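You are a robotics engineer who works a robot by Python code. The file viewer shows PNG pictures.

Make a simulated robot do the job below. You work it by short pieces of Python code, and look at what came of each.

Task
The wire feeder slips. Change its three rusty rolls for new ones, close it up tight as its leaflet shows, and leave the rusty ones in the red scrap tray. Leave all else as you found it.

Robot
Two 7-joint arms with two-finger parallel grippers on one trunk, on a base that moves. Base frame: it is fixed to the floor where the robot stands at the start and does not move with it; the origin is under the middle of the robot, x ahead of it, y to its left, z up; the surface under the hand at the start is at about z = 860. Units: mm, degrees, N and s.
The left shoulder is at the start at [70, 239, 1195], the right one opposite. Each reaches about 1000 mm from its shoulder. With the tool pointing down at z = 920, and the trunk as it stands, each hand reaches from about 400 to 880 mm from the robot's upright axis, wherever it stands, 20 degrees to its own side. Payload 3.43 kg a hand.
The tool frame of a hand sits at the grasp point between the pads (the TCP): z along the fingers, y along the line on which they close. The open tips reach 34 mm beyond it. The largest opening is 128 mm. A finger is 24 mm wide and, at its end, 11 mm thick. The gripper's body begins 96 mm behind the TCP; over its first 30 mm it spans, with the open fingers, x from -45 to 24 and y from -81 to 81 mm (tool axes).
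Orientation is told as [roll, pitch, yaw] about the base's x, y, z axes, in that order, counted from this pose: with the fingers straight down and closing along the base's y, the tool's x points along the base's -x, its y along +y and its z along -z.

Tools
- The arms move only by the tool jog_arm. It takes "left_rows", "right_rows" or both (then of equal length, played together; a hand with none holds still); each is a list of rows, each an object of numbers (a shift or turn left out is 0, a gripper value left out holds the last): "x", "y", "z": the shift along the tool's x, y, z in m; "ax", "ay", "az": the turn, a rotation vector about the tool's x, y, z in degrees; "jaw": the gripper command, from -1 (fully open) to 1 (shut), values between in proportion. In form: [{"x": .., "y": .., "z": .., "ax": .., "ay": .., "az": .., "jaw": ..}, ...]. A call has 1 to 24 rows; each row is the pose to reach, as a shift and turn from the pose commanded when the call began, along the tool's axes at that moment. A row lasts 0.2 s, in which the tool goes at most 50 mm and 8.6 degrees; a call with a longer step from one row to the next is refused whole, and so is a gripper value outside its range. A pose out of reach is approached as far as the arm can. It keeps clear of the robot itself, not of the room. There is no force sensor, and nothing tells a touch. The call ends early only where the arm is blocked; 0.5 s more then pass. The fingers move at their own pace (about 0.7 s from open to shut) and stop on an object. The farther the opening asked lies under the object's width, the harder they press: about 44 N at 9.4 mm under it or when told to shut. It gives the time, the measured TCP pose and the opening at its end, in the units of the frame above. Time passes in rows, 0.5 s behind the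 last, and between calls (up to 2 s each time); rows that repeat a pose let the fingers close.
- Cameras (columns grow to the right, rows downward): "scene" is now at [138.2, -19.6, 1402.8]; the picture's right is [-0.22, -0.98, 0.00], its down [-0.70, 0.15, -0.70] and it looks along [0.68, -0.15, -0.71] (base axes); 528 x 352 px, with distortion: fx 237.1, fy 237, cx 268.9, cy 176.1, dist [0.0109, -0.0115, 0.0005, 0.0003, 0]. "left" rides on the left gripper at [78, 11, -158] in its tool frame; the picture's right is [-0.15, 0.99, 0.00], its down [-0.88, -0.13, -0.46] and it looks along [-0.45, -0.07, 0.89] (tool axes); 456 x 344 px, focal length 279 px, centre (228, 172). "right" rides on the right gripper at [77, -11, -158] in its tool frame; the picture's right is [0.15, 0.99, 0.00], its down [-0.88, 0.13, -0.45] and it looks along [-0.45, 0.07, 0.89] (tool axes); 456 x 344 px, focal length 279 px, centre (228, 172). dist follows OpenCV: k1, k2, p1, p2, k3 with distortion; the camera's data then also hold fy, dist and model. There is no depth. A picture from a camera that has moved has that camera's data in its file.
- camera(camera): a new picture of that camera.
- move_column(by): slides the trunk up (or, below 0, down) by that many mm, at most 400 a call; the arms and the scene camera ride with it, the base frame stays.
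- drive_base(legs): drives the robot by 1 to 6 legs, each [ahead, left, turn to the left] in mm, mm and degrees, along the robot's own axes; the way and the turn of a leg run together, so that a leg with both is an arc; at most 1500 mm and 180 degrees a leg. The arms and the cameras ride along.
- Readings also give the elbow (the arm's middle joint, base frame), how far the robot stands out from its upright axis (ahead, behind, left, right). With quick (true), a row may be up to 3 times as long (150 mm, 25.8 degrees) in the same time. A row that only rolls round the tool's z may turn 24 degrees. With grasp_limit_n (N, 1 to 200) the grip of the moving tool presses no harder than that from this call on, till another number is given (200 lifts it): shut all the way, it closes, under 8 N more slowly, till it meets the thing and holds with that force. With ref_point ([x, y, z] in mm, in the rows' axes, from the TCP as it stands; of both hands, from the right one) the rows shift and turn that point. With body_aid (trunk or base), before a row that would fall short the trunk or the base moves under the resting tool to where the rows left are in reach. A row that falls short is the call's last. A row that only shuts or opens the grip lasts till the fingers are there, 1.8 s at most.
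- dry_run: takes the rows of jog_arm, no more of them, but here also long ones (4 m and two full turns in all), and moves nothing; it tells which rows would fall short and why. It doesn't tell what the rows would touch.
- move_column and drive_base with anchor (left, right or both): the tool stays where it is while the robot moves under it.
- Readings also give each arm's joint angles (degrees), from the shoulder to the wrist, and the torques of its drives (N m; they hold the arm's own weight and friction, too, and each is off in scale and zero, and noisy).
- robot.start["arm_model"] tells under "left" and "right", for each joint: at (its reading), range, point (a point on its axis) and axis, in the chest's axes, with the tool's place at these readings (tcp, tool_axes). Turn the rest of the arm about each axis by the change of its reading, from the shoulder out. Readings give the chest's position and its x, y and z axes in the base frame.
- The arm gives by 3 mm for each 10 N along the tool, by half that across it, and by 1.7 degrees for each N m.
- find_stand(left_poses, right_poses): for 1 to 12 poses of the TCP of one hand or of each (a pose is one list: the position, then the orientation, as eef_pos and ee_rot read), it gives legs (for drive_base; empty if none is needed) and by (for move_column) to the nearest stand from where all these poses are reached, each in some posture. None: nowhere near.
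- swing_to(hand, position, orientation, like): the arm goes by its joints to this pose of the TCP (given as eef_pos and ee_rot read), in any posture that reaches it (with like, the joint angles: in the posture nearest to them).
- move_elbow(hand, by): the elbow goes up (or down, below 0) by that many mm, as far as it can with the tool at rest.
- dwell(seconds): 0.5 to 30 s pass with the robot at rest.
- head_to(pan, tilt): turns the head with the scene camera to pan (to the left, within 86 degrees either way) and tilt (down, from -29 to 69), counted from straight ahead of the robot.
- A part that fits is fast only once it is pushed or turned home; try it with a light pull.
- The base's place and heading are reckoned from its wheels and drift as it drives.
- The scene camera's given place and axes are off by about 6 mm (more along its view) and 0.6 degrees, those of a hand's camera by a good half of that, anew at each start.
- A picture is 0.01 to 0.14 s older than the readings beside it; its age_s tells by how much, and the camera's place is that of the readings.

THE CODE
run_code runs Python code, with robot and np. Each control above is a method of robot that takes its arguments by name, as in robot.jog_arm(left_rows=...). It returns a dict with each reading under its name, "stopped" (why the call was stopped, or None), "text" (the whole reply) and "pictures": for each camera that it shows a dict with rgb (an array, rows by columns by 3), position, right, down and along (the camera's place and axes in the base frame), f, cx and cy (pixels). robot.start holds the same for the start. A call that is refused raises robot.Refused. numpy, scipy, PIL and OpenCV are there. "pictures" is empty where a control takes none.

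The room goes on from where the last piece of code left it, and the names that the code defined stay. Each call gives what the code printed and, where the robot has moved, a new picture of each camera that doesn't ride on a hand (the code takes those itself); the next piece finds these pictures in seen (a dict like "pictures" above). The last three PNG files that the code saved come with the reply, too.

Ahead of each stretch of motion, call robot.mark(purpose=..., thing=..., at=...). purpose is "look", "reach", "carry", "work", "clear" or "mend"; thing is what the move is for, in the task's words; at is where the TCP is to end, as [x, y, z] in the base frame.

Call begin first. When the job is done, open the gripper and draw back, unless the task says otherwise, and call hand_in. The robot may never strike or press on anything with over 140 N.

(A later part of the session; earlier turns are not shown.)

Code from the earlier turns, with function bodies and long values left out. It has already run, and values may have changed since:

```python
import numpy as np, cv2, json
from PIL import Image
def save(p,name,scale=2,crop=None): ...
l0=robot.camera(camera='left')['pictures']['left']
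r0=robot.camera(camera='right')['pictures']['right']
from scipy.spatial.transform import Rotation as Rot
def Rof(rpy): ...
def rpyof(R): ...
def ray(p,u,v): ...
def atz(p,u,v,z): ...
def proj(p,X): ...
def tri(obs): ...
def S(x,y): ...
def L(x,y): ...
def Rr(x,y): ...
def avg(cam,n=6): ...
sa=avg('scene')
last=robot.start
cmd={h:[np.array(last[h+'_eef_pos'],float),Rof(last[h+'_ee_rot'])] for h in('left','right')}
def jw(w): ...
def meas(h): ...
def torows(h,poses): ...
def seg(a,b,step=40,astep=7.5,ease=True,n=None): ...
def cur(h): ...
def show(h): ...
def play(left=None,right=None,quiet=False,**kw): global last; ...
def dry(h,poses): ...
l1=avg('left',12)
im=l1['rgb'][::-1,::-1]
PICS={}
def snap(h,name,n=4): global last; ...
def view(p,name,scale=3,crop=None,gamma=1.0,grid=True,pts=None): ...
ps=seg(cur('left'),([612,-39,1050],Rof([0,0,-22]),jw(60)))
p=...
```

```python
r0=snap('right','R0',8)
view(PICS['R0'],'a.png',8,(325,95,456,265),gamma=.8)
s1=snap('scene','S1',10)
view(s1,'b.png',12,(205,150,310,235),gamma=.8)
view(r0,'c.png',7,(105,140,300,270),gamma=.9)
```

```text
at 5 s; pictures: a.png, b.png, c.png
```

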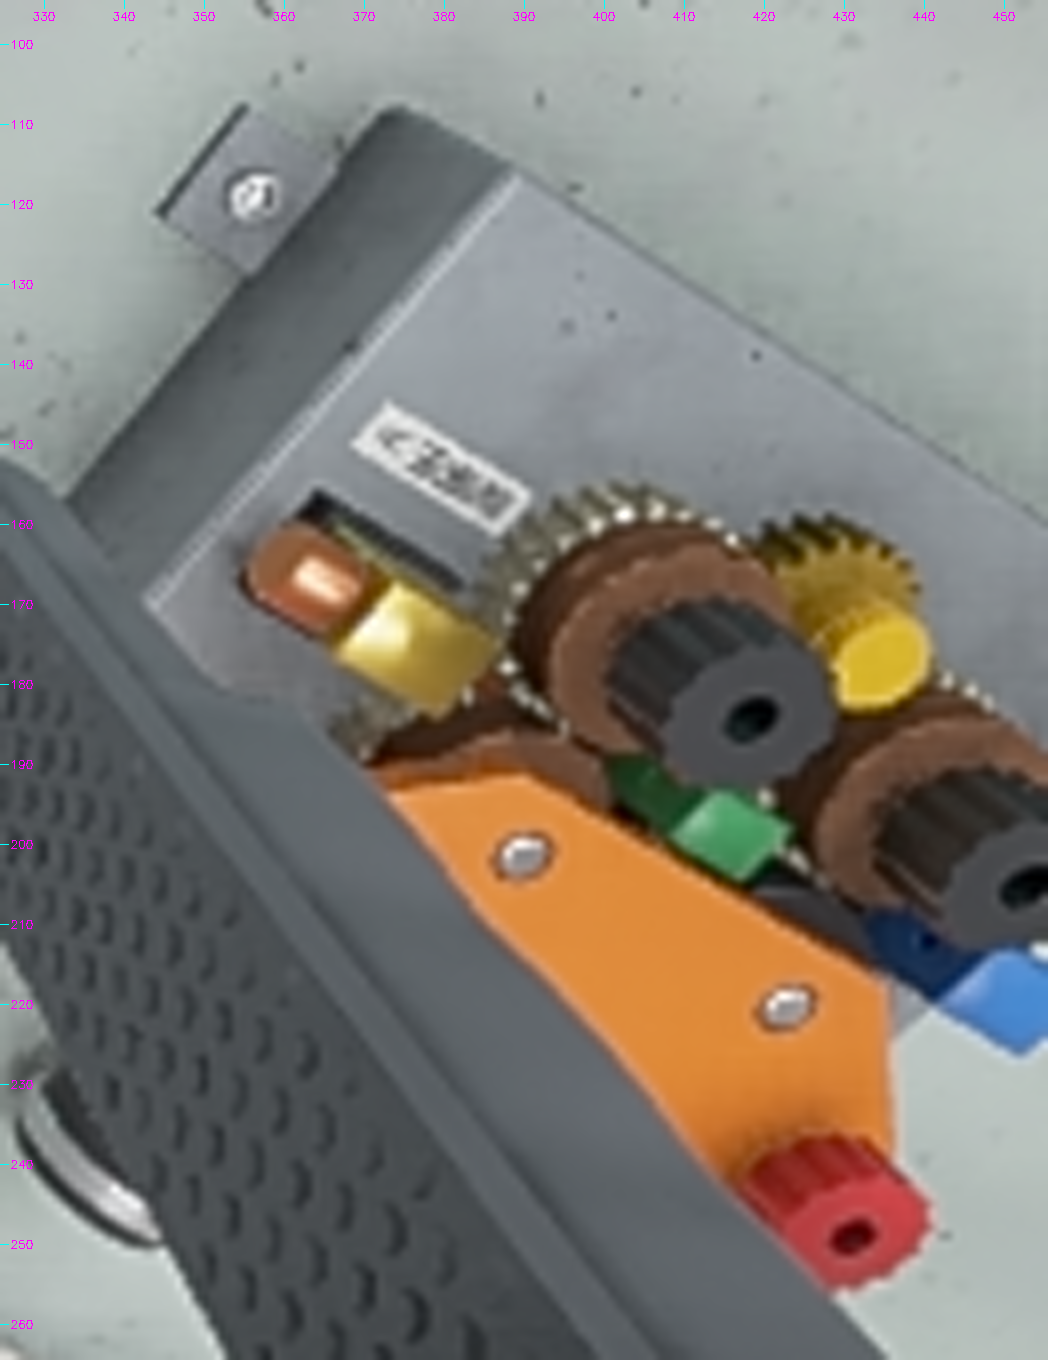

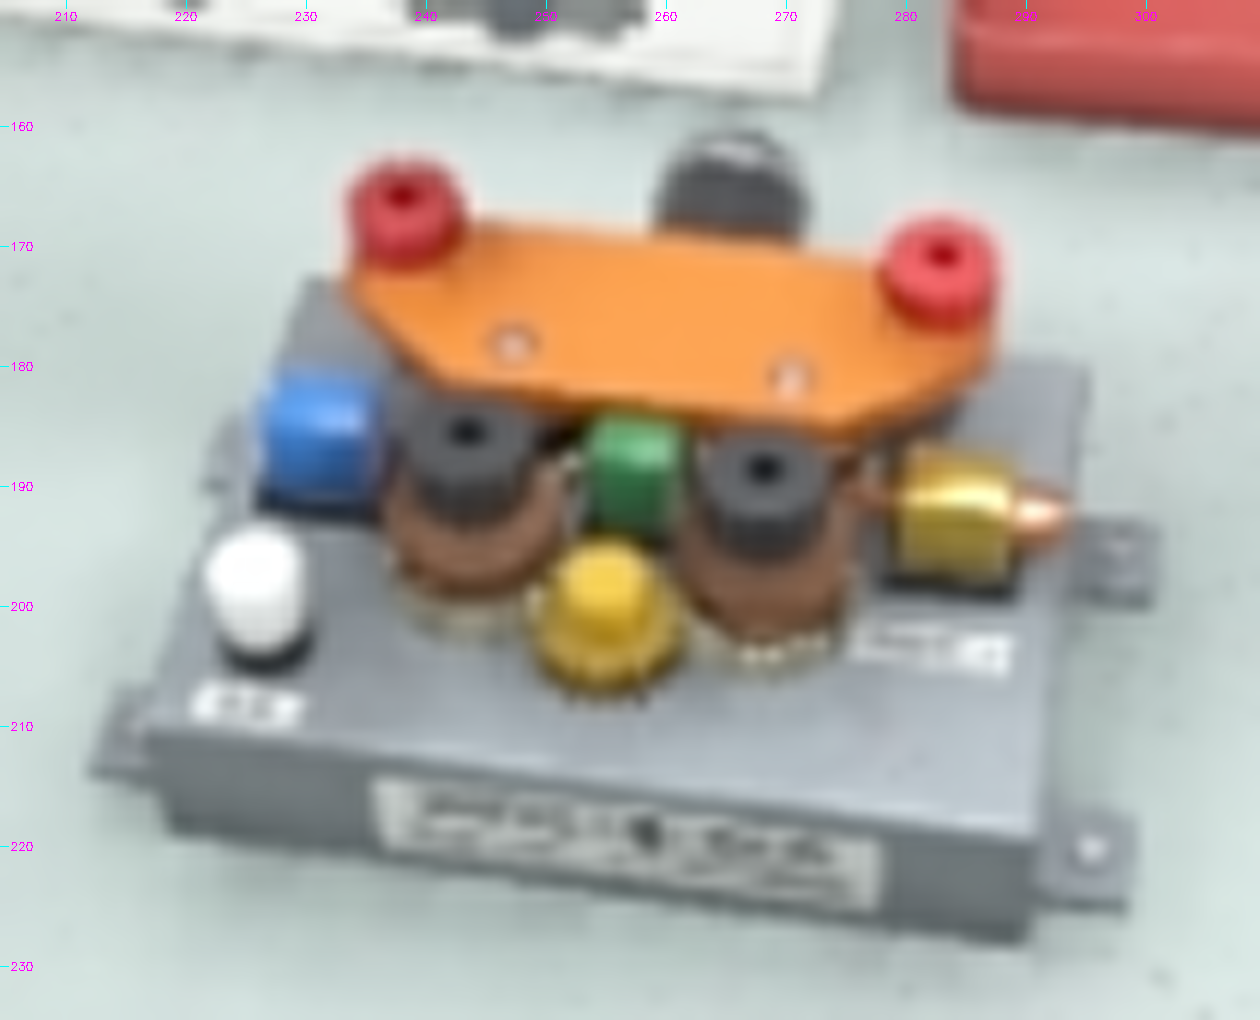

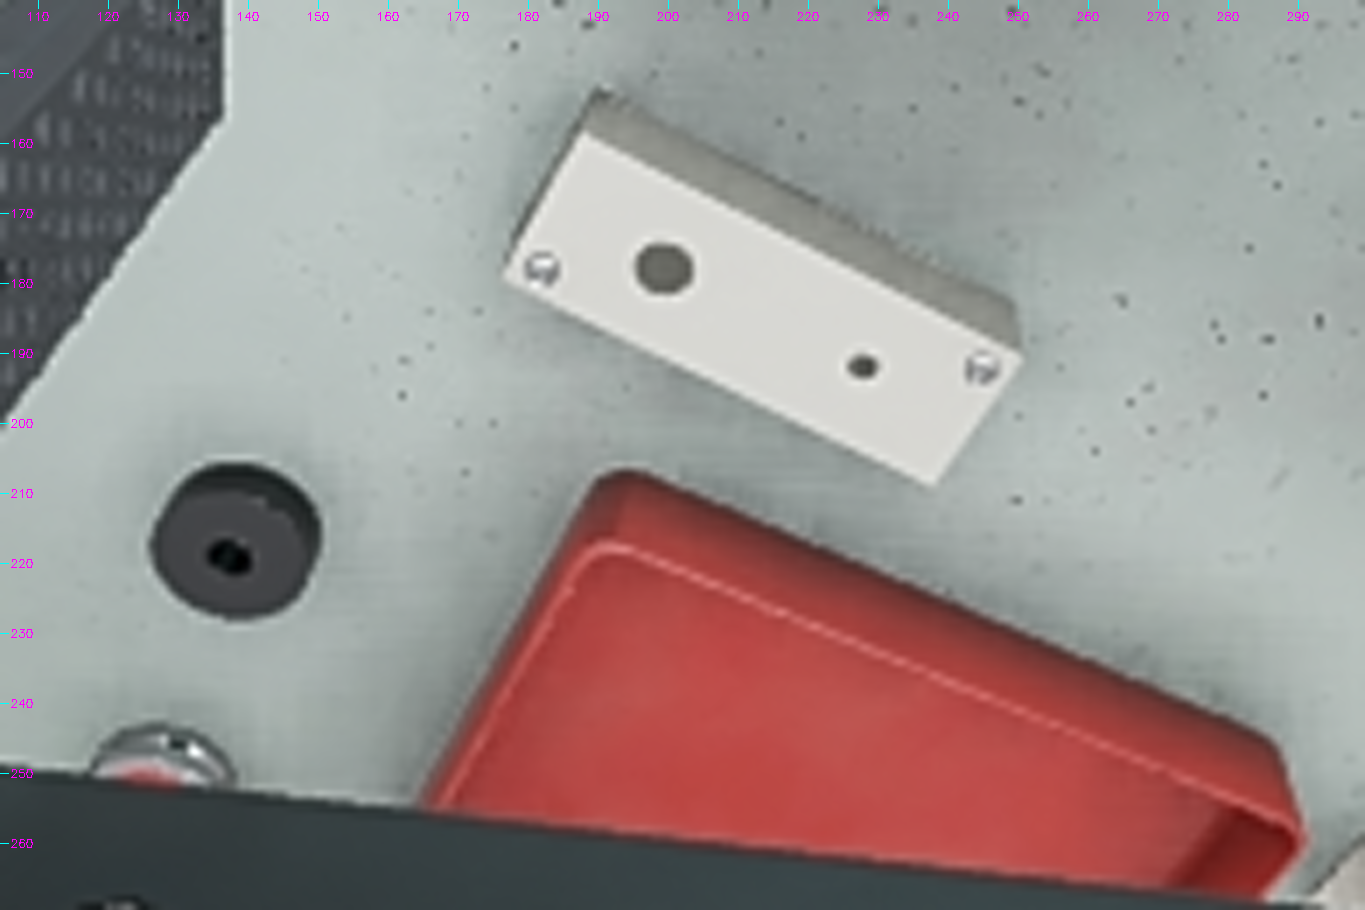

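```python
from scipy.optimize import least_squares
from scipy.sparse import lil_matrix
OBS={}
def add(name,scale,crop,sig=.35,**pts):
    for k,(x,y) in pts.items(): OBS[(name,k)]=(crop[0]+(x+.5)/scale-.5,crop[1]+(y+.5)/scale-.5,sig)
add('L2',6,(50,0),redL=(1060,753),redR=(306,871),blkL=(779,335),blkR=(346,412),axL=(848,595),axR=(465,658),fFL=(1246,73),fBL=(1295,568),yel=(567,245),sp1=(159,199),sp2=(317,77))
add('L2',6,(50,0),sig=.7,pFL=(908,503),pFR=(366,596),pL=(1133,633),bBL=(1262,752),grn=(627,495),blu=(1068,415))
add('L2',3,(0,0),sig=.5,h1=(30,636),h2=(130,623),hs=(164,594))
add('L0',7,(0,20),redL=(797,944),redR=(84,803),blkL=(640,547),blkR=(243,461),axL=(672,748),axR=(308,671),fFL=(1209,426),fBL=(1157,821),yel=(508,388),sp1=(166,173),sp2=(346,142))
add('L0',7,(0,20),sig=.7,pFL=(742,695),pFR=(235,590),pL=(925,858),bBL=(1050,972),grn=(503,595),blu=(908,680))
add('L0',16,(260,80),newL=(352,353))
add('R0',8,(325,95),redL=(852,1237),blkL=(1028,886),blkR=(752,719),axL=(786,1006),axR=(522,856),yel=(882,662),sp1=(567,326),sp2=(756,355),fFR=(254,196))
add('R0',8,(325,95),sig=.7,pFL=(885,975),pFR=(522,772),grn=(729,835))
add('R0',7,(105,140),h1=(664,268),h2=(862,366),hs=(982,369),newP=(229,556))
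add('S1',12,(205,150),sig=.4,redL=(402,195),redR=(942,255),blkL=(467,432),blkR=(765,468),axL=(512,344),axR=(790,378),fFR=(1092,848))
add('S1',4,(130,40),sig=.5,h1=(884,533),h2=(819,526),newL=(122,655))
def camR(p): return np.stack([p['right'],p['down'],p['along']],1)
def nominal(h):
    ps=[p for p in PICS.values() if p['cam']==h]
    t=np.mean([p['R'].T@(p['position']-p['tcp']) for p in ps],0)
    s=1 if h=='left' else -1
    t0=np.array([77.5,11.4*s,-158.]);n=len(ps)
    t=(t*n+t0*6)/(n+6)
    Rm=Rot.from_matrix([p['R'].T@camR(p) for p in ps]+[np.array([[-.1461*s,.9893,0],[-.8803,-.130*s,-.4563],[-.4514,-.0667*s,.8898]]).T]*3).mean().as_matrix()
    return t,Rm
MOUNT={};PT={};EQ=[];TOOLPT={};FIX={}
def toolprior(p):
    t,Rm=NOM[p['cam']]
    Rc=Rot.from_matrix(camR(p)).as_matrix()@Rm.T
    R=Rot.from_matrix([Rc,p['R']]).mean().as_matrix()
    return (p['tcp']+p['position']-Rc@t)/2,R
def mk(p,pos,Rc):
    q=dict(p);q['position']=pos;q['right'],q['down'],q['along']=Rc[:,0],Rc[:,1],Rc[:,2];return q
def fproj(p,pos,Rc,X):
    c=(X-pos)@Rc;x=c[:,0]/c[:,2];y=c[:,1]/c[:,2]
    if p.get('dist') is not None:
        k1,k2,p1,p2,k3=p['dist'];r2=x*x+y*y;k=1+k1*r2+k2*r2*r2
        x,y=x*k+2*p1*x*y+p2*(r2+2*x*x),y*k+p1*(r2+2*y*y)+2*p2*x*y
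    return np.stack([p['cx']+p['f']*x,p['cy']+p.get('fy',p['f'])*y],1)
CAL={}
def BA(verbose=True,only=None):
    global NOM
    NOM={h:nominal(h) for h in('left','right')}
    views=sorted({v for v,k in OBS})
    cnt={}
    for v,k in OBS:cnt[k]=cnt.get(k,0)+1
    names=sorted(k for k in cnt if cnt[k]>=2)
    X0=[PT[k] if k in PT else tri([(PICS[v],*OBS[(v,k)][:2]) for v in views if (v,k) in OBS])[0] for k in names]
    pri={v:(toolprior(PICS[v]) if PICS[v]['cam']!='scene' else (PICS[v]['position'],Rot.from_matrix(camR(PICS[v])).as_matrix())) for v in views}
    ci={'left':0,'right':1,'scene':2}
    ob={v:([i for i,k in enumerate(names) if (v,k) in OBS],np.array([OBS[(v,k)] for k in names if (v,k) in OBS]).reshape(-1,3)) for v in views}
    nv=len(views)
    def mount(x,h):
        m=x[6*ci[h]:6*ci[h]+6];t,Rm=NOM[h] if h!='scene' else (np.zeros(3),np.eye(3))
        return t+m[:3],Rm@Rot.from_rotvec(m[3:],degrees=True).as_matrix()
    def pose(x,i):
        v=views[i];d=x[18+6*i:24+6*i];P,R=pri[v]
        P=P+d[:3];R=R@Rot.from_rotvec(d[3:],degrees=True).as_matrix()
        t,Rm=mount(x,PICS[v]['cam']);return P+R@t,R@Rm,P,R
    def res(x):
        X=x[18+6*nv:].reshape(-1,3);r=[]
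        r+=[x[0:6]/[2.5,2.5,2.5,.3,.3,.3],x[6:12]/[2.5,2.5,2.5,.3,.3,.3],x[12:18]/[4,4,7,.5,.5,.5]]
        for i,v in enumerate(views):
            sc=PICS[v]['cam']=='scene'
            r.append(x[18+6*i:24+6*i]/([.5,.5,.5,.09,.09,.09] if not sc else [.8,.8,.8,.13,.13,.13]))
            pos,Rc,_,_=pose(x,i);idx,o=ob[v]
            if len(idx):r.append(((fproj(PICS[v],pos,Rc,X[idx])-o[:,:2])/o[:,2:]).ravel())
        for a,b in EQ:
            if a in names and b in names:r.append([(X[names.index(a),2]-X[names.index(b),2])/.2])
        for (h,k),(Xt,u,vv,sg) in TOOLPT.items():
            t,Rm=mount(x,h);r.append(((fproj(dict(f=278.8,cx=228,cy=172),t,Rm,np.array([Xt],float))-[u,vv])/sg).ravel())
        return np.concatenate(r)
    x0=np.concatenate([np.zeros(18+6*nv),np.ravel(X0)])
    s=least_squares(res,x0,loss='soft_l1',f_scale=2,x_scale='jac',max_nfev=40)
    x=s.x;C=np.linalg.pinv(s.jac.T@s.jac);sd=np.sqrt(np.diag(C))
    for h in ci:
        MOUNT[h]=mount(x,h)
        if verbose:print(h,'mount d',x[6*ci[h]:6*ci[h]+6].round(2),'sd',sd[6*ci[h]:6*ci[h]+6].round(2))
    X=x[18+6*nv:].reshape(-1,3)
    for i,k in enumerate(names):
        PT[k]=X[i].copy()
        if verbose and not k.startswith('_') and (only is None or k in only):print(k,X[i].round(1),sd[18+6*nv+3*i:21+6*nv+3*i].round(1),cnt[k])
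    for i,v in enumerate(views):
        pos,Rc,P,R=pose(x,i);CAL[v]=mk(PICS[v],pos,Rc);CAL[v]['tcp']=P;CAL[v]['R']=R;idx,o=ob[v]
        if len(idx) and verbose:
            e=np.linalg.norm(fproj(PICS[v],pos,Rc,X[idx])-o[:,:2],axis=1)
            print(' ',v,'n',len(idx),'rms %.2f'%np.sqrt((e**2).mean()),'worst',names[idx[e.argmax()]],e.max().round(1),'d',x[18+6*i:24+6*i].round(2),'tcp-cmd',(P-PICS[v]['cmd'][0]).round(1) if 'cmd' in PICS[v] else '')
def cal(name):
    if name in CAL:return CAL[name]
    p=PICS[name];t,Rm=MOUNT[p['cam']]
    P,R=toolprior(p) if p['cam']!='scene' else (p['position'],Rot.from_matrix(camR(p)).as_matrix())
    q=mk(p,P+R@t,R@Rm);q['tcp']=P;q['R']=R;return q
EQ+=[('redL','redR'),('blkL','blkR'),('axL','axR'),('pFL','pFR'),('pFL','pL'),('fFL','fBL'),('fFL','fFR'),('sp1','sp2'),('h1','h2')]
BA()
def tips(p,w=None):
    w=p['w'] if w is None else w
    return proj(p,[p['tcp']+p['R']@np.array([x,s*(w/2+d),z]) for s in(-1,1) for x in(-12,12) for d in(0,11) for z in(34,24,14,0)])
l0['w']=128.2
view(cal('L0'),'a.png',4,(100,100,400,260),gamma=.6,pts=tips(cal('L0')))
view(cal('L2'),'b.png',6,(130,110,340,230),gamma=.6,pts=tips(cal('L2')))
view(cal('R0'),'c.png',4,(70,100,380,260),gamma=.6,pts=tips(cal('R0')))
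```

```text
left mount d [-1.03 -0.29 -1.54 -0.03 -0.08  0.06] sd [1.89 1.93 2.02 0.23 0.2  0.2 ]
right mount d [ 0.98  1.35  1.52  0.05  0.22 -0.03] sd [1.89 2.22 2.04 0.24 0.24 0.19]
scene mount d [ 0.26  2.11 -6.39 -0.21  0.17 -0.34] sd [2.79 3.28 3.07 0.32 0.27 0.28]
axL [579.2 -60.2 940.2] [2.2 1.7 3. ] 4
axR [ 555.8 -119.8  940.2] [2.1 1.7 3. ] 4
bBL [648.2 -17.4 903.8] [3.1 2.2 5.3] 2
blkL [541.8 -45.2 954. ] [2.1 1.7 2.9] 4
blkR [ 518.5 -105.   954. ] [2.  1.6 2.9] 4
blu [574.6 -16.3 932.8] [2.3 1.9 4.4] 2
fBL [629.4   3.9 868.5] [2.7 2.  3.4] 2
fFL [547.7  35.8 868.5] [2.3 2.  3.4] 2
fFR [ 467.5 -169.4  868.5] [2.  1.8 3.4] 2
grn [548.8 -82.5 935.7] [2.1 1.7 3.2] 3
h1 [ 587.2 -383.   885.5] [2.6 2.7 3.6] 3
h2 [ 605.7 -336.6  885.5] [2.7 2.4 3.6] 3
hs [ 602.2 -310.   886.2] [2.6 2.3 3.6] 2
newL [601.1 189.3 869.1] [3.1 2.8 5.8] 2
pFL [571.9 -44.4 939.2] [2.3 1.8 3.1] 3
pFR [ 540.1 -126.8  939.3] [2.1 1.7 3.1] 3
pL [607.8 -23.2 939.2] [2.5 1.9 3.1] 2
redL [614.3 -41.6 957.6] [2.4 1.8 3. ] 4
redR [ 569.1 -157.1  957.6] [2.2 1.8 3. ] 3
sp1 [ 473.2 -128.8  906.1] [1.9 1.6 3.2] 3
sp2 [473.2 -94.9 906.1] [1.9 1.6 3.2] 3
yel [515.1 -69.2 932. ] [2.  1.6 3.1] 3
  L0 n 18 rms 0.40 worst pL 1.5 d [-0.06 -0.14  0.18  0.03  0.02  0.03] tcp-cmd 
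  L2 n 20 rms 0.27 worst pL 0.8 d [ 0.14  0.08 -0.11 -0.02 -0.02 -0.02] tcp-cmd [-0.   0.9  1.6]
  R0 n 15 rms 0.26 worst pFR 0.7 d [-0.04  0.05 -0.06 -0.01  0.   -0.01] tcp-cmd [-0.9 -0.2  0.3]
  S1 n 10 rms 0.17 worst fFR 0.2 d [-0.11  0.01 -0.   -0.01  0.01 -0.02] tcp-cmd 
Traceback (most recent call last):
  File "code9", line 100, in <module>
    view(cal('L0'),'a.png',4,(100,100,400,260),gamma=.6,pts=tips(cal('L0')))
                                                            ~~~~^^^^^^^^^^^
  File "code9", line 97, in tips
    w=p['w'] if w is None else w
      ~^^^^^
KeyError: 'w'
at 5 s; pictures: none, as the robot has not moved
```

```python
CAL['L0']['w']=128.2
view(cal('L0'),'a.png',4,(100,100,400,260),gamma=.6,pts=tips(cal('L0')))
view(cal('L2'),'b.png',6,(130,110,340,230),gamma=.6,pts=tips(cal('L2')))
view(cal('R0'),'c.png',4,(70,100,380,260),gamma=.6,pts=tips(cal('R0')))
```

```text
at 5 s; pictures: a.png, b.png, c.png
```

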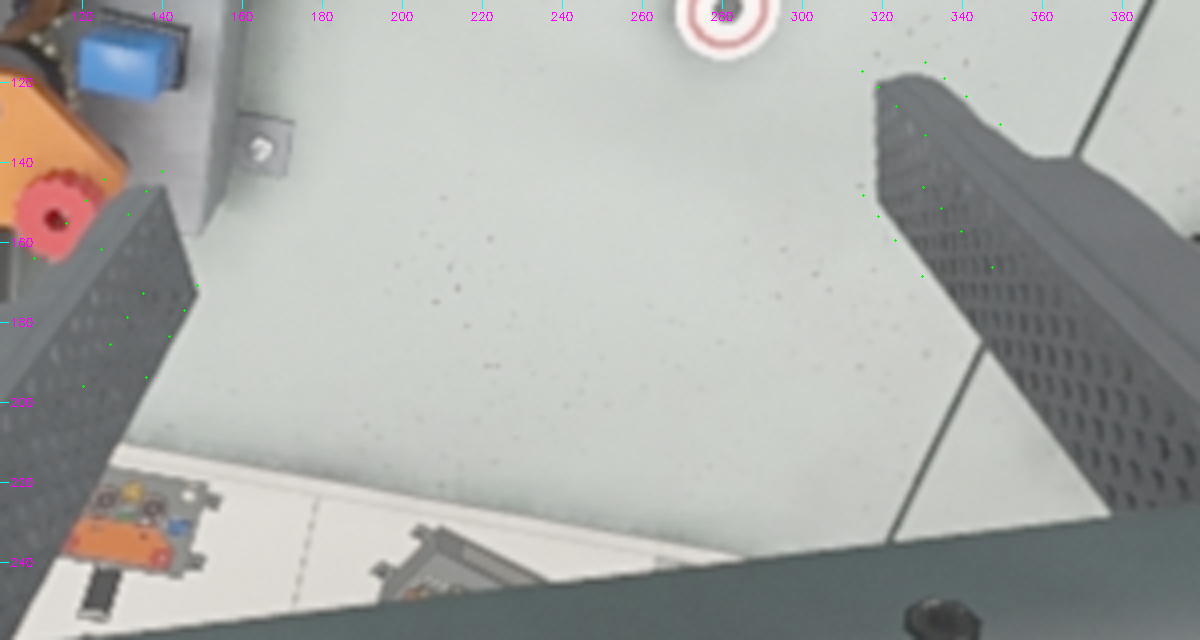

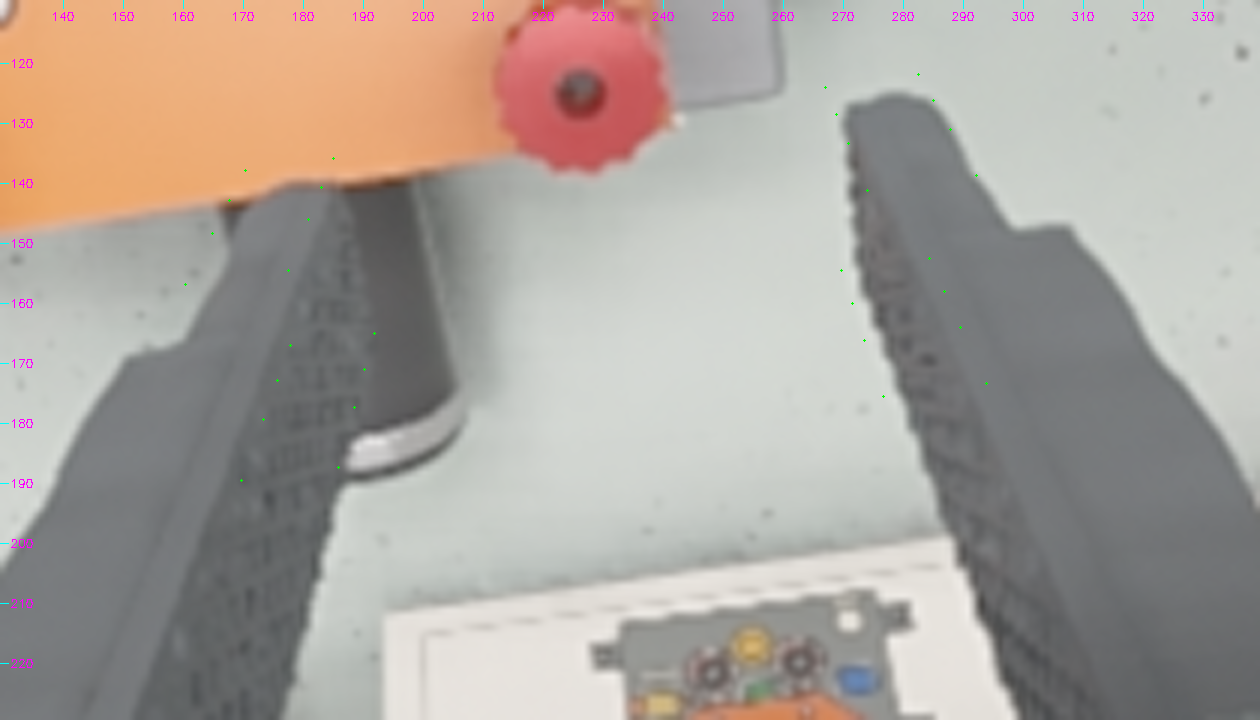

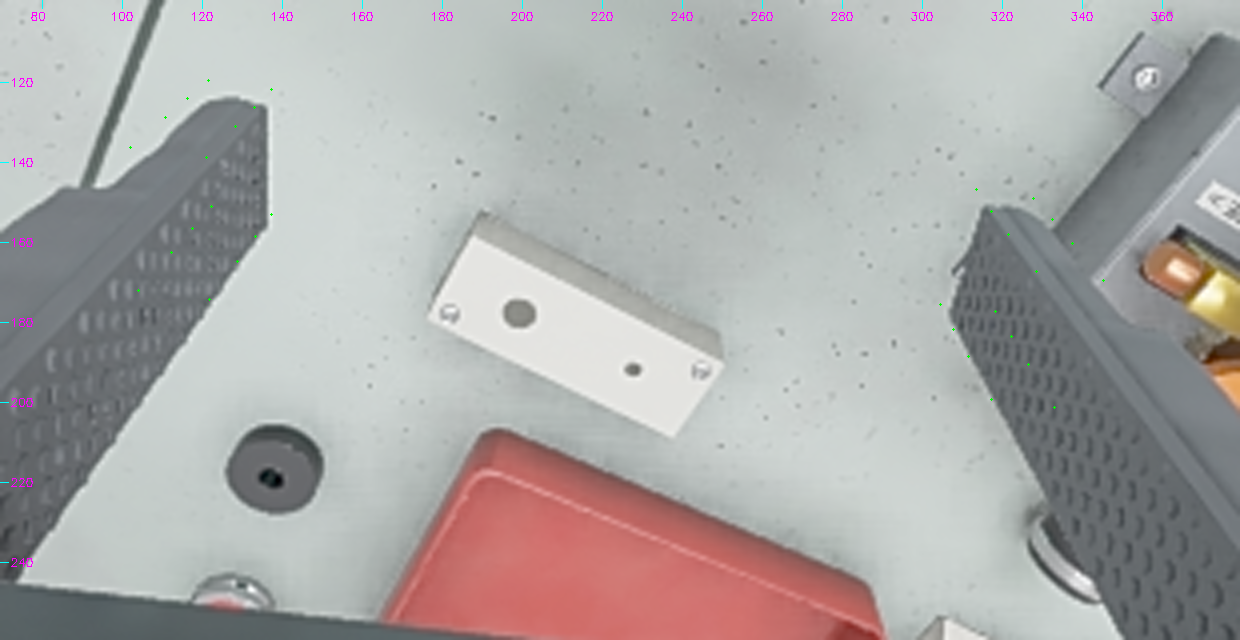

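```python
def tile(items,name,cols=None):
    ims=[view(p,None,s,c,gamma=g,pts=pt) for p,s,c,g,pt in items]
    cols=cols or len(ims);H=max(i.shape[0] for i in ims);W=max(i.shape[1] for i in ims)
    rows=(len(ims)+cols-1)//cols;out=np.zeros((H*rows,W*cols,3),np.uint8)
    for k,i in enumerate(ims):out[(k//cols)*H:(k//cols)*H+i.shape[0],(k%cols)*W:(k%cols)*W+i.shape[1]]=i
    Image.fromarray(out).save(name)
tile([(PICS['L0'],10,(120,135,160,185),.7,None),(PICS['L0'],10,(305,110,345,160),.7,None),(PICS['L2'],10,(165,130,205,180),.7,None),(PICS['R0'],10,(110,115,150,165),.7,None),(PICS['R0'],10,(295,140,335,190),.7,None),(PICS['L2'],10,(255,115,295,165),.7,None)],'a.png',3)
```

```text
at 5 s; pictures: a.png
```

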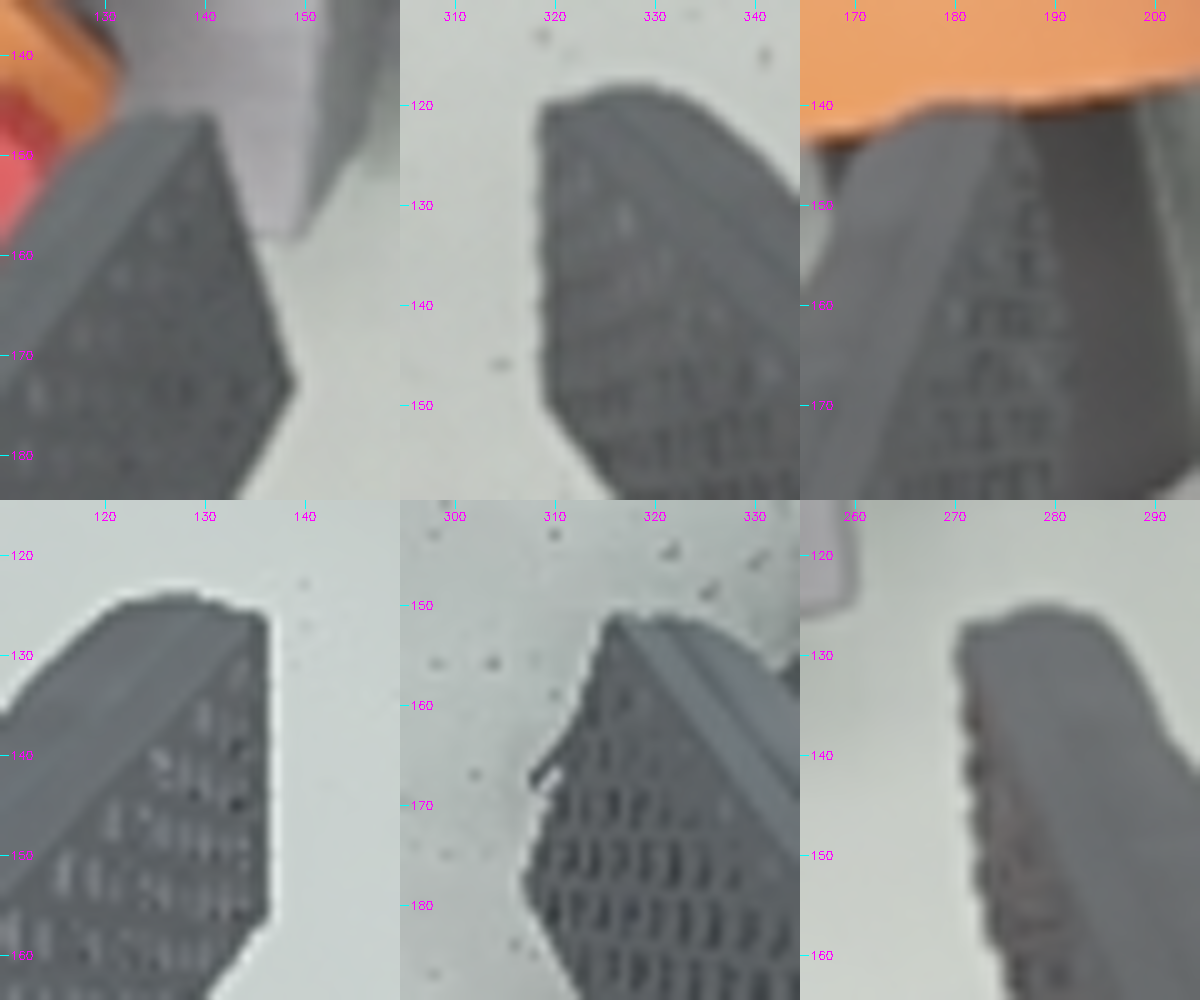

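```python
TIPS=[('left',1,-64.05,140.8,145.8),('left',-1,-64.05,149.3,173.3),('left',1,64.05,318.5,119.9),('left',-1,64.05,318.7,149.6),('left',1,30,270.0,126.9),
('right',1,-64,136.3,126.0),('right',-1,-64,136.5,156.3),('right',1,64,315.4,150.9),('right',-1,64,306.5,177.8)]
def BA(verbose=True,only=None):
    global NOM,TIPP
    NOM={h:nominal(h) for h in('left','right')}
    views=sorted({v for v,k in OBS})
    cnt={}
    for v,k in OBS:cnt[k]=cnt.get(k,0)+1
    names=sorted(k for k in cnt if cnt[k]>=2)
    X0=[PT[k] if k in PT else tri([(PICS[v],*OBS[(v,k)][:2]) for v in views if (v,k) in OBS])[0] for k in names]
    pri={v:(toolprior(PICS[v]) if PICS[v]['cam']!='scene' else (PICS[v]['position'],Rot.from_matrix(camR(PICS[v])).as_matrix())) for v in views}
    ci={'left':0,'right':1,'scene':2};B=21
    ob={v:([i for i,k in enumerate(names) if (v,k) in OBS],np.array([OBS[(v,k)] for k in names if (v,k) in OBS]).reshape(-1,3)) for v in views}
    nv=len(views);eq=[(names.index(a),names.index(b)) for a,b in EQ if a in names and b in names]
    def mount(x,h):
        m=x[6*ci[h]:6*ci[h]+6];t,Rm=NOM[h] if h!='scene' else (np.zeros(3),np.eye(3))
        return t+m[:3],Rm@cv2.Rodrigues(np.radians(m[3:]))[0]
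    def pose(x,i,M=None):
        v=views[i];d=x[B+6*i:B+6+6*i];P,R=pri[v]
        P=P+d[:3];R=R@cv2.Rodrigues(np.radians(d[3:]))[0]
        t,Rm=M[PICS[v]['cam']] if M else mount(x,PICS[v]['cam']);return P+R@t,R@Rm,P,R
    def res(x):
        X=x[B+6*nv:].reshape(-1,3);r=[];M={h:mount(x,h) for h in ci}
        r+=[x[0:6]/[2.5,2.5,2.5,.3,.3,.3],x[6:12]/[2.5,2.5,2.5,.3,.3,.3],x[12:18]/[4,4,7,.5,.5,.5],x[18:21]/[1.5,.7,.5]]
        for i,v in enumerate(views):
            sc=PICS[v]['cam']=='scene'
            r.append(x[B+6*i:B+6+6*i]/(PICS[v].get('sig') or ([.5,.5,.5,.09,.09,.09] if not sc else [.8,.8,.8,.13,.13,.13])))
            pos,Rc,_,_=pose(x,i,M);idx,o=ob[v]
            if len(idx):r.append(((fproj(PICS[v],pos,Rc,X[idx])-o[:,:2])/o[:,2:]).ravel())
        r.append([(X[a,2]-X[b,2])/.2 for a,b in eq])
        for h,sx,y,u,vv in TIPS:
            t,Rm=M[h];Xt=[sx*(12+x[19]),y+np.sign(y)*x[20],33.5+x[18]]
            r.append(((fproj(dict(f=278.8,cx=228,cy=172),t,Rm,np.array([Xt],float))-[u,vv])/.4).ravel())
        return np.concatenate(r)
    x0=np.concatenate([np.zeros(B+6*nv),np.ravel(X0)])
    s=least_squares(res,x0,loss='soft_l1',f_scale=2,x_scale='jac',max_nfev=30)
    x=s.x;C=np.linalg.pinv(s.jac.T@s.jac);sd=np.sqrt(np.diag(C));TIPP=x[18:21]
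    for h in ci:
        MOUNT[h]=mount(x,h)
        if verbose:print(h,'mount d',x[6*ci[h]:6*ci[h]+6].round(2),'sd',sd[6*ci[h]:6*ci[h]+6].round(2))
    if verbose:print('tip',x[18:21].round(2),'res',s.fun[-2*len(TIPS):].round(1))
    X=x[B+6*nv:].reshape(-1,3)
    for i,k in enumerate(names):
        PT[k]=X[i].copy()
        if verbose and not k.startswith('_') and (only is None or k in only):print(k,X[i].round(1),sd[B+6*nv+3*i:B+3+6*nv+3*i].round(1),cnt[k])
    for i,v in enumerate(views):
        pos,Rc,P,R=pose(x,i);CAL[v]=mk(PICS[v],pos,Rc);CAL[v]['tcp']=P;CAL[v]['R']=R;idx,o=ob[v]
        if len(idx) and verbose:
            e=np.linalg.norm(fproj(PICS[v],pos,Rc,X[idx])-o[:,:2],axis=1)
            print(' ',v,'n',len(idx),'rms %.2f'%np.sqrt((e**2).mean()),'worst',names[idx[e.argmax()]],e.max().round(1),'d',x[B+6*i:B+6+6*i].round(2),'tcp-cmd',((P-PICS[v]['cmd'][0]).round(1),(rpyof(R)-rpyof(PICS[v]['cmd'][1])).round(2)) if 'cmd' in PICS[v] else '')
BA()
def turn(a,deg,dz=0,step=22,j=None):
    p,R,j0=a;n=max(1,int(np.ceil(abs(deg)/step))+(1 if abs(deg)>2*step else 0));w=np.ones(n)
    if n>2:w[0]=w[-1]=.5
    t=np.cumsum(w)/w.sum()
    return [(np.array(p)+[0,0,dz*s],Rot.from_euler('z',deg*s,degrees=True).as_matrix()@R,j0 if j is None else j) for s in t]
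k=PT['redL'];a=([k[0],k[1],980],Rof([0,0,-55]),jw(45))
ps=seg(cur('left'),a);ps+=turn(a,310)
print(len(ps));dry('left',ps)
```

```text
left mount d [-0.28 -1.52  0.06 -0.02 -0.11  0.23] sd [0.84 0.71 1.41 0.21 0.18 0.11]
right mount d [1.85 0.71 2.92 0.17 0.25 0.13] sd [0.85 0.76 1.43 0.21 0.19 0.1 ]
scene mount d [ 0.29  2.7  -5.57 -0.31  0.25 -0.25] sd [2.68 3.32 2.56 0.31 0.25 0.26]
tip [-1.07 -0.56  0.31] res [-0.2 -0.3  0.3 -0.4  0.1 -0.1 -0.1  0.5 -0.1  0.1  0.2  0.2 -0.2 -0.9
 -0.5 -0.2  0.3  1. ]
axL [577.9 -61.  938.9] [0.7 0.5 1.8] 4
axR [ 554.4 -120.4  938.9] [0.7 0.6 1.8] 4
bBL [646.9 -18.4 902.7] [1.9 1.1 4.7] 2
blkL [540.7 -45.9 952.8] [0.7 0.5 1.7] 4
blkR [ 517.3 -105.6  952.8] [0.7 0.6 1.7] 4
blu [573.5 -17.2 931.7] [1.  0.9 3.7] 2
fBL [628.3   2.9 867.4] [1.1 0.7 2.1] 2
fFL [546.7  35.1 867.4] [0.9 0.7 2.1] 2
fFR [ 466.  -169.9  867.4] [1.  0.9 2.1] 2
grn [547.5 -83.2 934.4] [0.8 0.7 2. ] 3
h1 [ 585.1 -383.5  884.1] [1.2 0.9 2.3] 3
h2 [ 603.7 -337.2  884. ] [1.2 0.9 2.3] 3
hs [ 600.2 -310.6  884.8] [1.2 0.8 2.2] 2
newL [600.7 188.3 867.6] [1.8 1.3 4.9] 2
pFL [570.7 -45.2 937.9] [0.9 0.7 1.9] 3
pFR [ 538.7 -127.4  938. ] [0.8 0.8 1.9] 3
pL [606.6 -24.1 937.9] [1.  0.8 1.9] 2
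redL [613.  -42.5 956.2] [0.8 0.5 1.9] 4
redR [ 567.6 -157.7  956.2] [0.8 0.8 1.9] 3
sp1 [ 471.9 -129.1  904.8] [0.8 0.6 1.8] 3
sp2 [472.  -95.3 904.8] [0.8 0.6 1.8] 3
yel [513.9 -69.8 930.8] [0.7 0.6 1.8] 3
  L0 n 18 rms 0.40 worst pL 1.5 d [ 0.03 -0.07  0.2   0.02  0.02  0.02] tcp-cmd 
  L2 n 20 rms 0.27 worst pL 0.8 d [ 0.17 -0.04 -0.08 -0.01 -0.02 -0.03] tcp-cmd (array([0. , 0.8, 1.7]), array([-0.01, -0.09, -0.06]))
  R0 n 15 rms 0.26 worst pFL 0.6 d [-0.15  0.11 -0.11 -0.    0.01 -0.03] tcp-cmd (array([-1. , -0.1,  0.2]), array([-0.03,  0.12,  0.04]))
  S1 n 10 rms 0.17 worst blkR 0.2 d [-0.12  0.01 -0.02 -0.02  0.02 -0.02] tcp-cmd 
22
left hand would fall short: row 17, 18, 19, 20, 21, 22 (row 17: joint 7 at its end (1 is at the shoulder); short by 1.0 mm and 130.0 degrees; another posture of the arm reaches the last pose; with body_aid the robot looks for a place from which the rows are in reach)
at 5 s; pictures: scene
```

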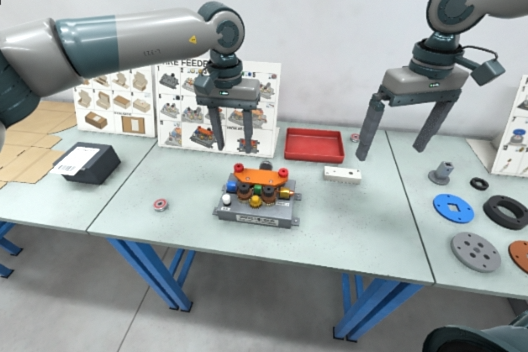

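```python
def torows(h,poses):
    p0,Ra=cmd[h];rows=[];prev=np.zeros(3)
    for p,R,j in poses:
        d=Ra.T@(np.array(p)-p0)/1000; rv=Rot.from_matrix(Ra.T@R).as_rotvec(degrees=True)
        n=np.linalg.norm(rv)
        if n>1e-6:
            rv=min([rv,rv-360*rv/n,rv+360*rv/n],key=lambda v:np.linalg.norm(v-prev))
        prev=rv
        r=dict(x=float(d[0]),y=float(d[1]),z=float(d[2]),ax=float(rv[0]),ay=float(rv[1]),az=float(rv[2]))
        if j is not None:r['jaw']=float(j)
        rows.append(r)
    return rows
dry('left',ps)
for y in(-60,-65,-70): dry('left',seg(cur('left'),([k[0],k[1],980],Rof([0,0,y]),jw(45))))
```

```text
every row is in reach
every row is in reach
every row is in reach
every row is in reach
at 5 s; pictures: scene
```

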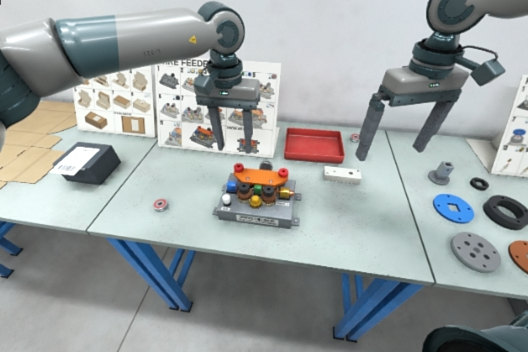

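```python
robot.mark(purpose='reach',thing='left red knob',at=[613,-42.5,976])
a=([k[0],k[1]-.8,975],Rof([0,0,-55]),jw(44))
ps=seg(cur('left'),a,step=20)
play(left=ps)
p=snap('left','L3');c=cal('L3')
view(c,'l.png',5,(60,0,340,210),gamma=.8,pts=proj(c,[PT[n] for n in PT]))
```

```text
left t 7.8 pos [614.2, -43.8, 976.5] rot [-0.1, -0.1, -55.1] w 44.0 cmd [613.  -43.3 975. ] [  0.   0. -55.] q [94.9, 9.5, -94.2, 86.1, -85.2, 86.6, -158.8] tq [25.63, 1.82, 9.56, -0.59, 0.11, -0.03, -0.05] stop None
at 8 s; pictures: scene, l.png
```

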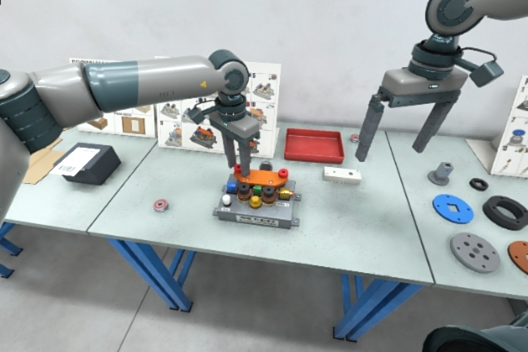

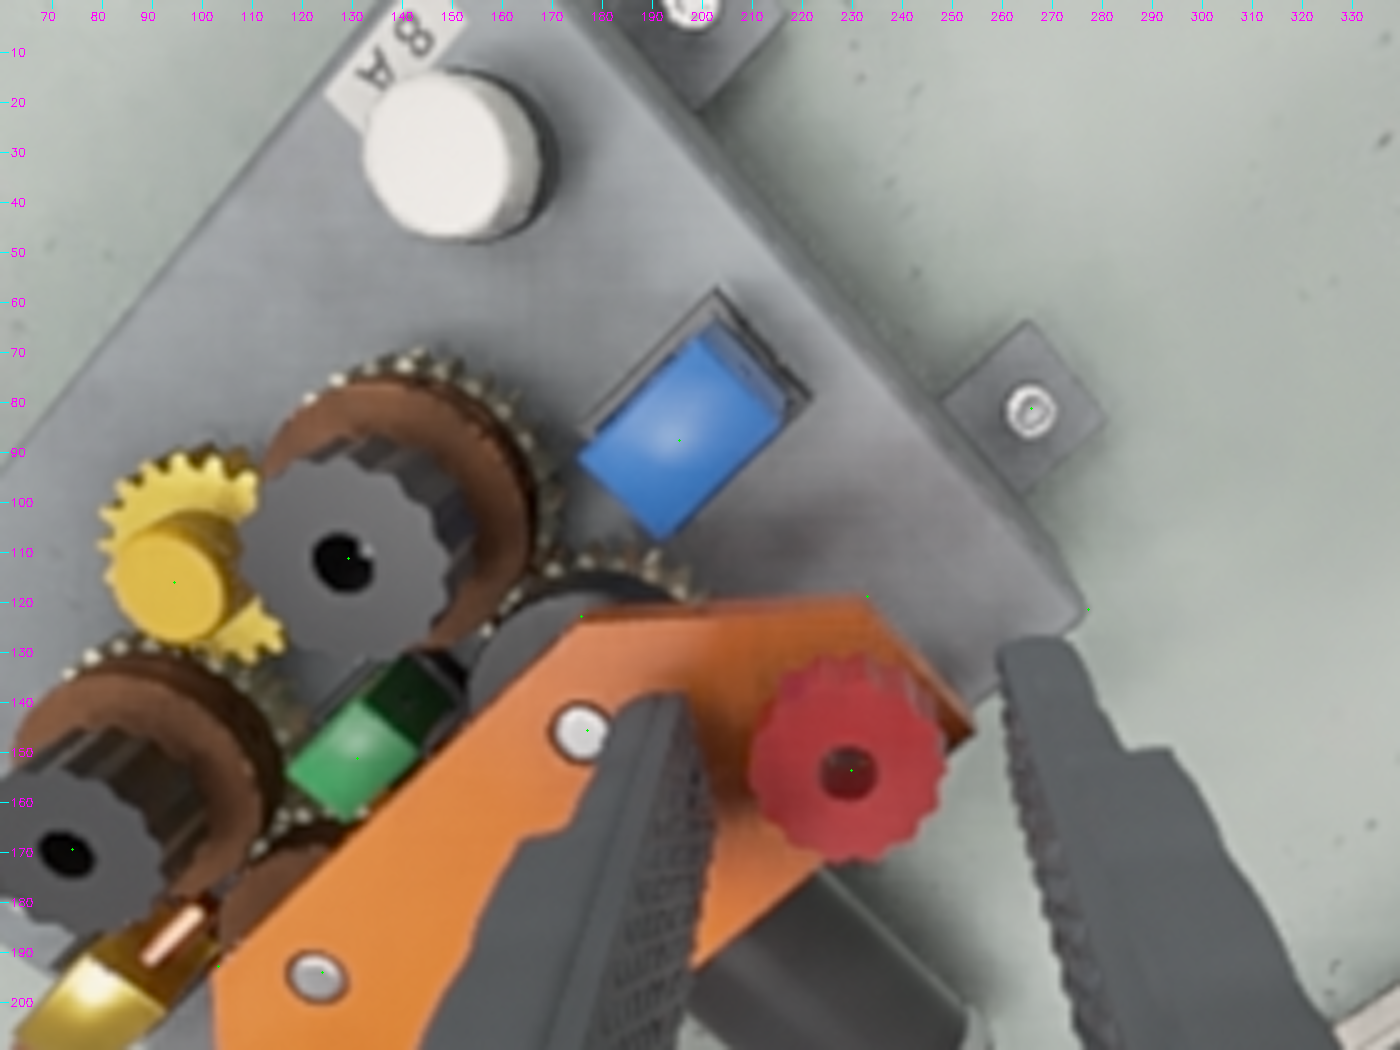

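```python
add('L3',5,(60,0),redL=(848,773),blkL=(343,563),blkR=(67,855),axL=(582,733),axR=(317,978),fBL=(1031,411),yel=(168,586))
add('L3',5,(60,0),sig=.7,pFL=(577,622),pL=(862,606),pFR=(212,971),grn=(354,759),blu=(681,440),bBL=(1086,612))
BA(only=['redL','redR','blkL','blkR','pFL','axL','axR','fBL'])
c=cal('L3');print(c['tcp'],c['R'].T@(PT['redL']-c['tcp']))
```

```text
left mount d [-0.54 -1.18  0.05 -0.01 -0.22  0.22] sd [0.75 0.6  1.38 0.17 0.15 0.1 ]
right mount d [2.05 0.45 2.83 0.12 0.3  0.14] sd [0.81 0.7  1.41 0.2  0.17 0.1 ]
scene mount d [ 0.11  2.55 -5.59 -0.28  0.27 -0.24] sd [2.66 3.28 2.54 0.31 0.25 0.26]
tip [-1.03 -0.54  0.37] res [-0.2 -0.2  0.3 -0.4  0.1 -0.1 -0.1  0.5 -0.1  0.1  0.2  0.2 -0.2 -0.9
 -0.5 -0.3  0.3  0.9]
axL [577.6 -61.  939.9] [0.5 0.5 1.6] 5
axR [ 554.2 -120.5  939.9] [0.5 0.5 1.6] 5
blkL [540.6 -46.1 953.7] [0.5 0.5 1.5] 5
blkR [ 517.2 -105.7  953.7] [0.5 0.5 1.5] 5
fBL [628.2   2.6 868.1] [0.7 0.6 1.9] 3
pFL [570.5 -45.4 939.1] [0.6 0.6 1.6] 4
redL [612.8 -42.6 957.1] [0.5 0.5 1.6] 5
redR [ 567.4 -157.8  957.1] [0.6 0.8 1.7] 3
  L0 n 18 rms 0.51 worst pL 2.0 d [ 0.02 -0.17  0.3   0.04  0.02  0.02] tcp-cmd 
  L2 n 20 rms 0.23 worst blu 0.6 d [ 0.08 -0.2   0.16 -0.   -0.02 -0.03] tcp-cmd (array([0. , 0.6, 1.8]), array([-0.04, -0.08, -0.07]))
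  L3 n 13 rms 0.24 worst blu 0.5 d [ 0.04  0.19 -0.4  -0.01  0.    0.01] tcp-cmd (array([0.5, 0.8, 1.7]), array([-0.03, -0.18, -0.09]))
  R0 n 15 rms 0.27 worst pFL 0.7 d [-0.09  0.17 -0.06 -0.01  0.01 -0.03] tcp-cmd (array([-0.9, -0.1,  0.3]), array([-0.02,  0.11,  0.04]))
  S1 n 10 rms 0.16 worst blkR 0.2 d [-0.12  0.02 -0.02 -0.02  0.02 -0.02] tcp-cmd 
[613.51717932 -42.54970646 976.67393718] [ 0.47292561 -0.60133202 19.54345137]
at 8 s; pictures: none, as the robot has not moved
```

```python
robot.mark(purpose='work',thing='left red knob',at=[613,-42.5,977])
a=(np.array([612.5,-43.2,975]),Rof([0,0,-55]),1.)
play(left=[a]*3)
snap('left','g0',2)
play(left=turn(a,45,step=15))
snap('left','g1',2)
tile([(PICS['g0'],7,(185,105,275,195),.8,None),(PICS['g1'],7,(185,105,275,195),.8,None)],'a.png')
```

```text
left t 8.8 pos [613.8, -44.2, 976.6] rot [0.1, -0.1, -55.0] w 25.5 cmd [612.5 -43.2 975. ] [  0.   0. -55.] q [95.0, 9.5, -94.2, 86.2, -85.1, 86.7, -158.6] tq [26.85, 2.32, 9.91, -0.73, 0.44, 0.51, 0.1] stop None
left t 10.1 pos [612.4, -43.1, 976.7] rot [0.2, 0.0, -9.9] w 24.4 cmd [612.5 -43.2 975. ] [  0.   0. -10.] q [96.4, 9.3, -96.1, 86.0, -83.6, 85.5, -113.7] tq [26.06, 2.53, 8.5, -1.81, -0.33, 0.01, 0.08] stop None
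at 10 s; pictures: scene, a.png
```

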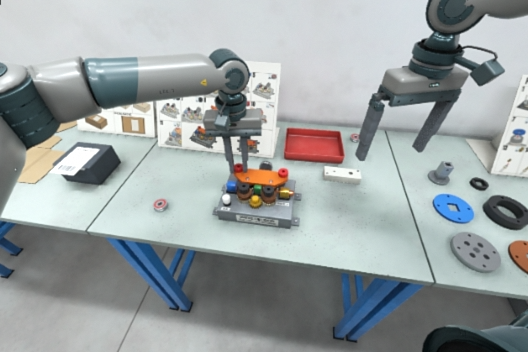

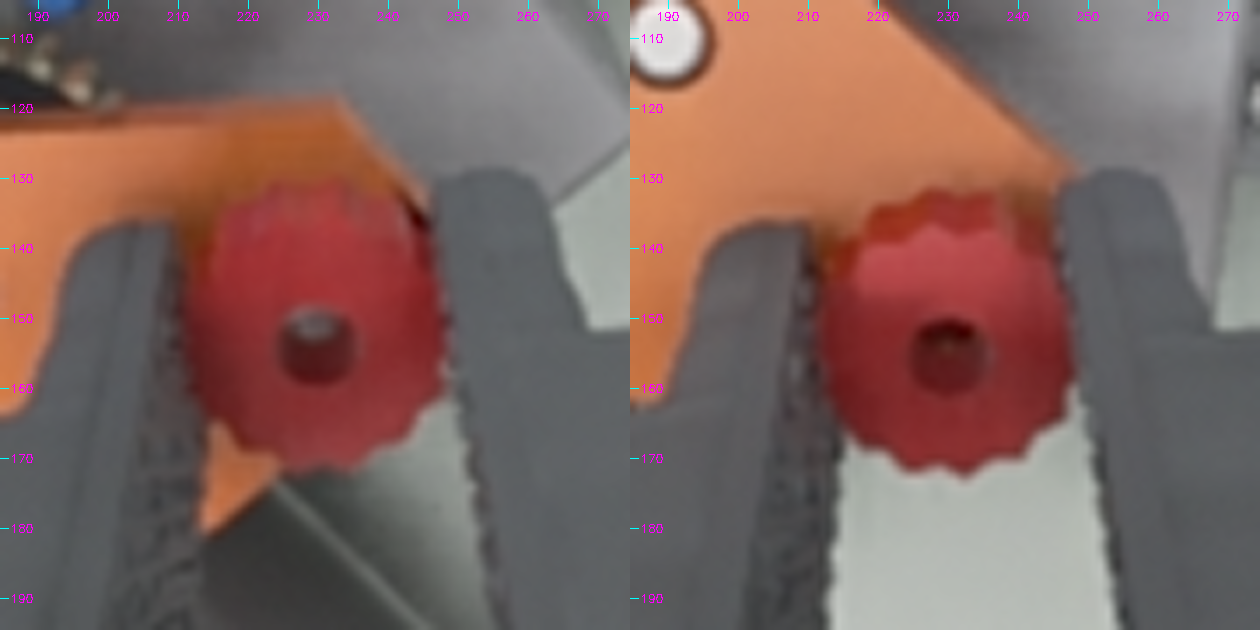

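```python
play(left=turn(cur('left'),270,dz=1.5))
p=snap('left','L4');c=cal('L4')
view(c,'l.png',4,(60,0,400,260),gamma=.8,pts=proj(c,[PT[n] for n in PT]))
```

```text
left t 13.3 pos [612.0, -43.6, 976.8] rot [-0.1, -0.1, -100.2] w 24.4 cmd [612.5 -43.2 976.5] [   0.    0. -100.] q [107.5, 6.7, -112.7, 86.2, -70.4, 71.3, 152.7] tq [25.64, 3.36, 7.71, -3.59, -0.06, 0.08, 0.15] stop None
at 13 s; pictures: scene, l.png
```

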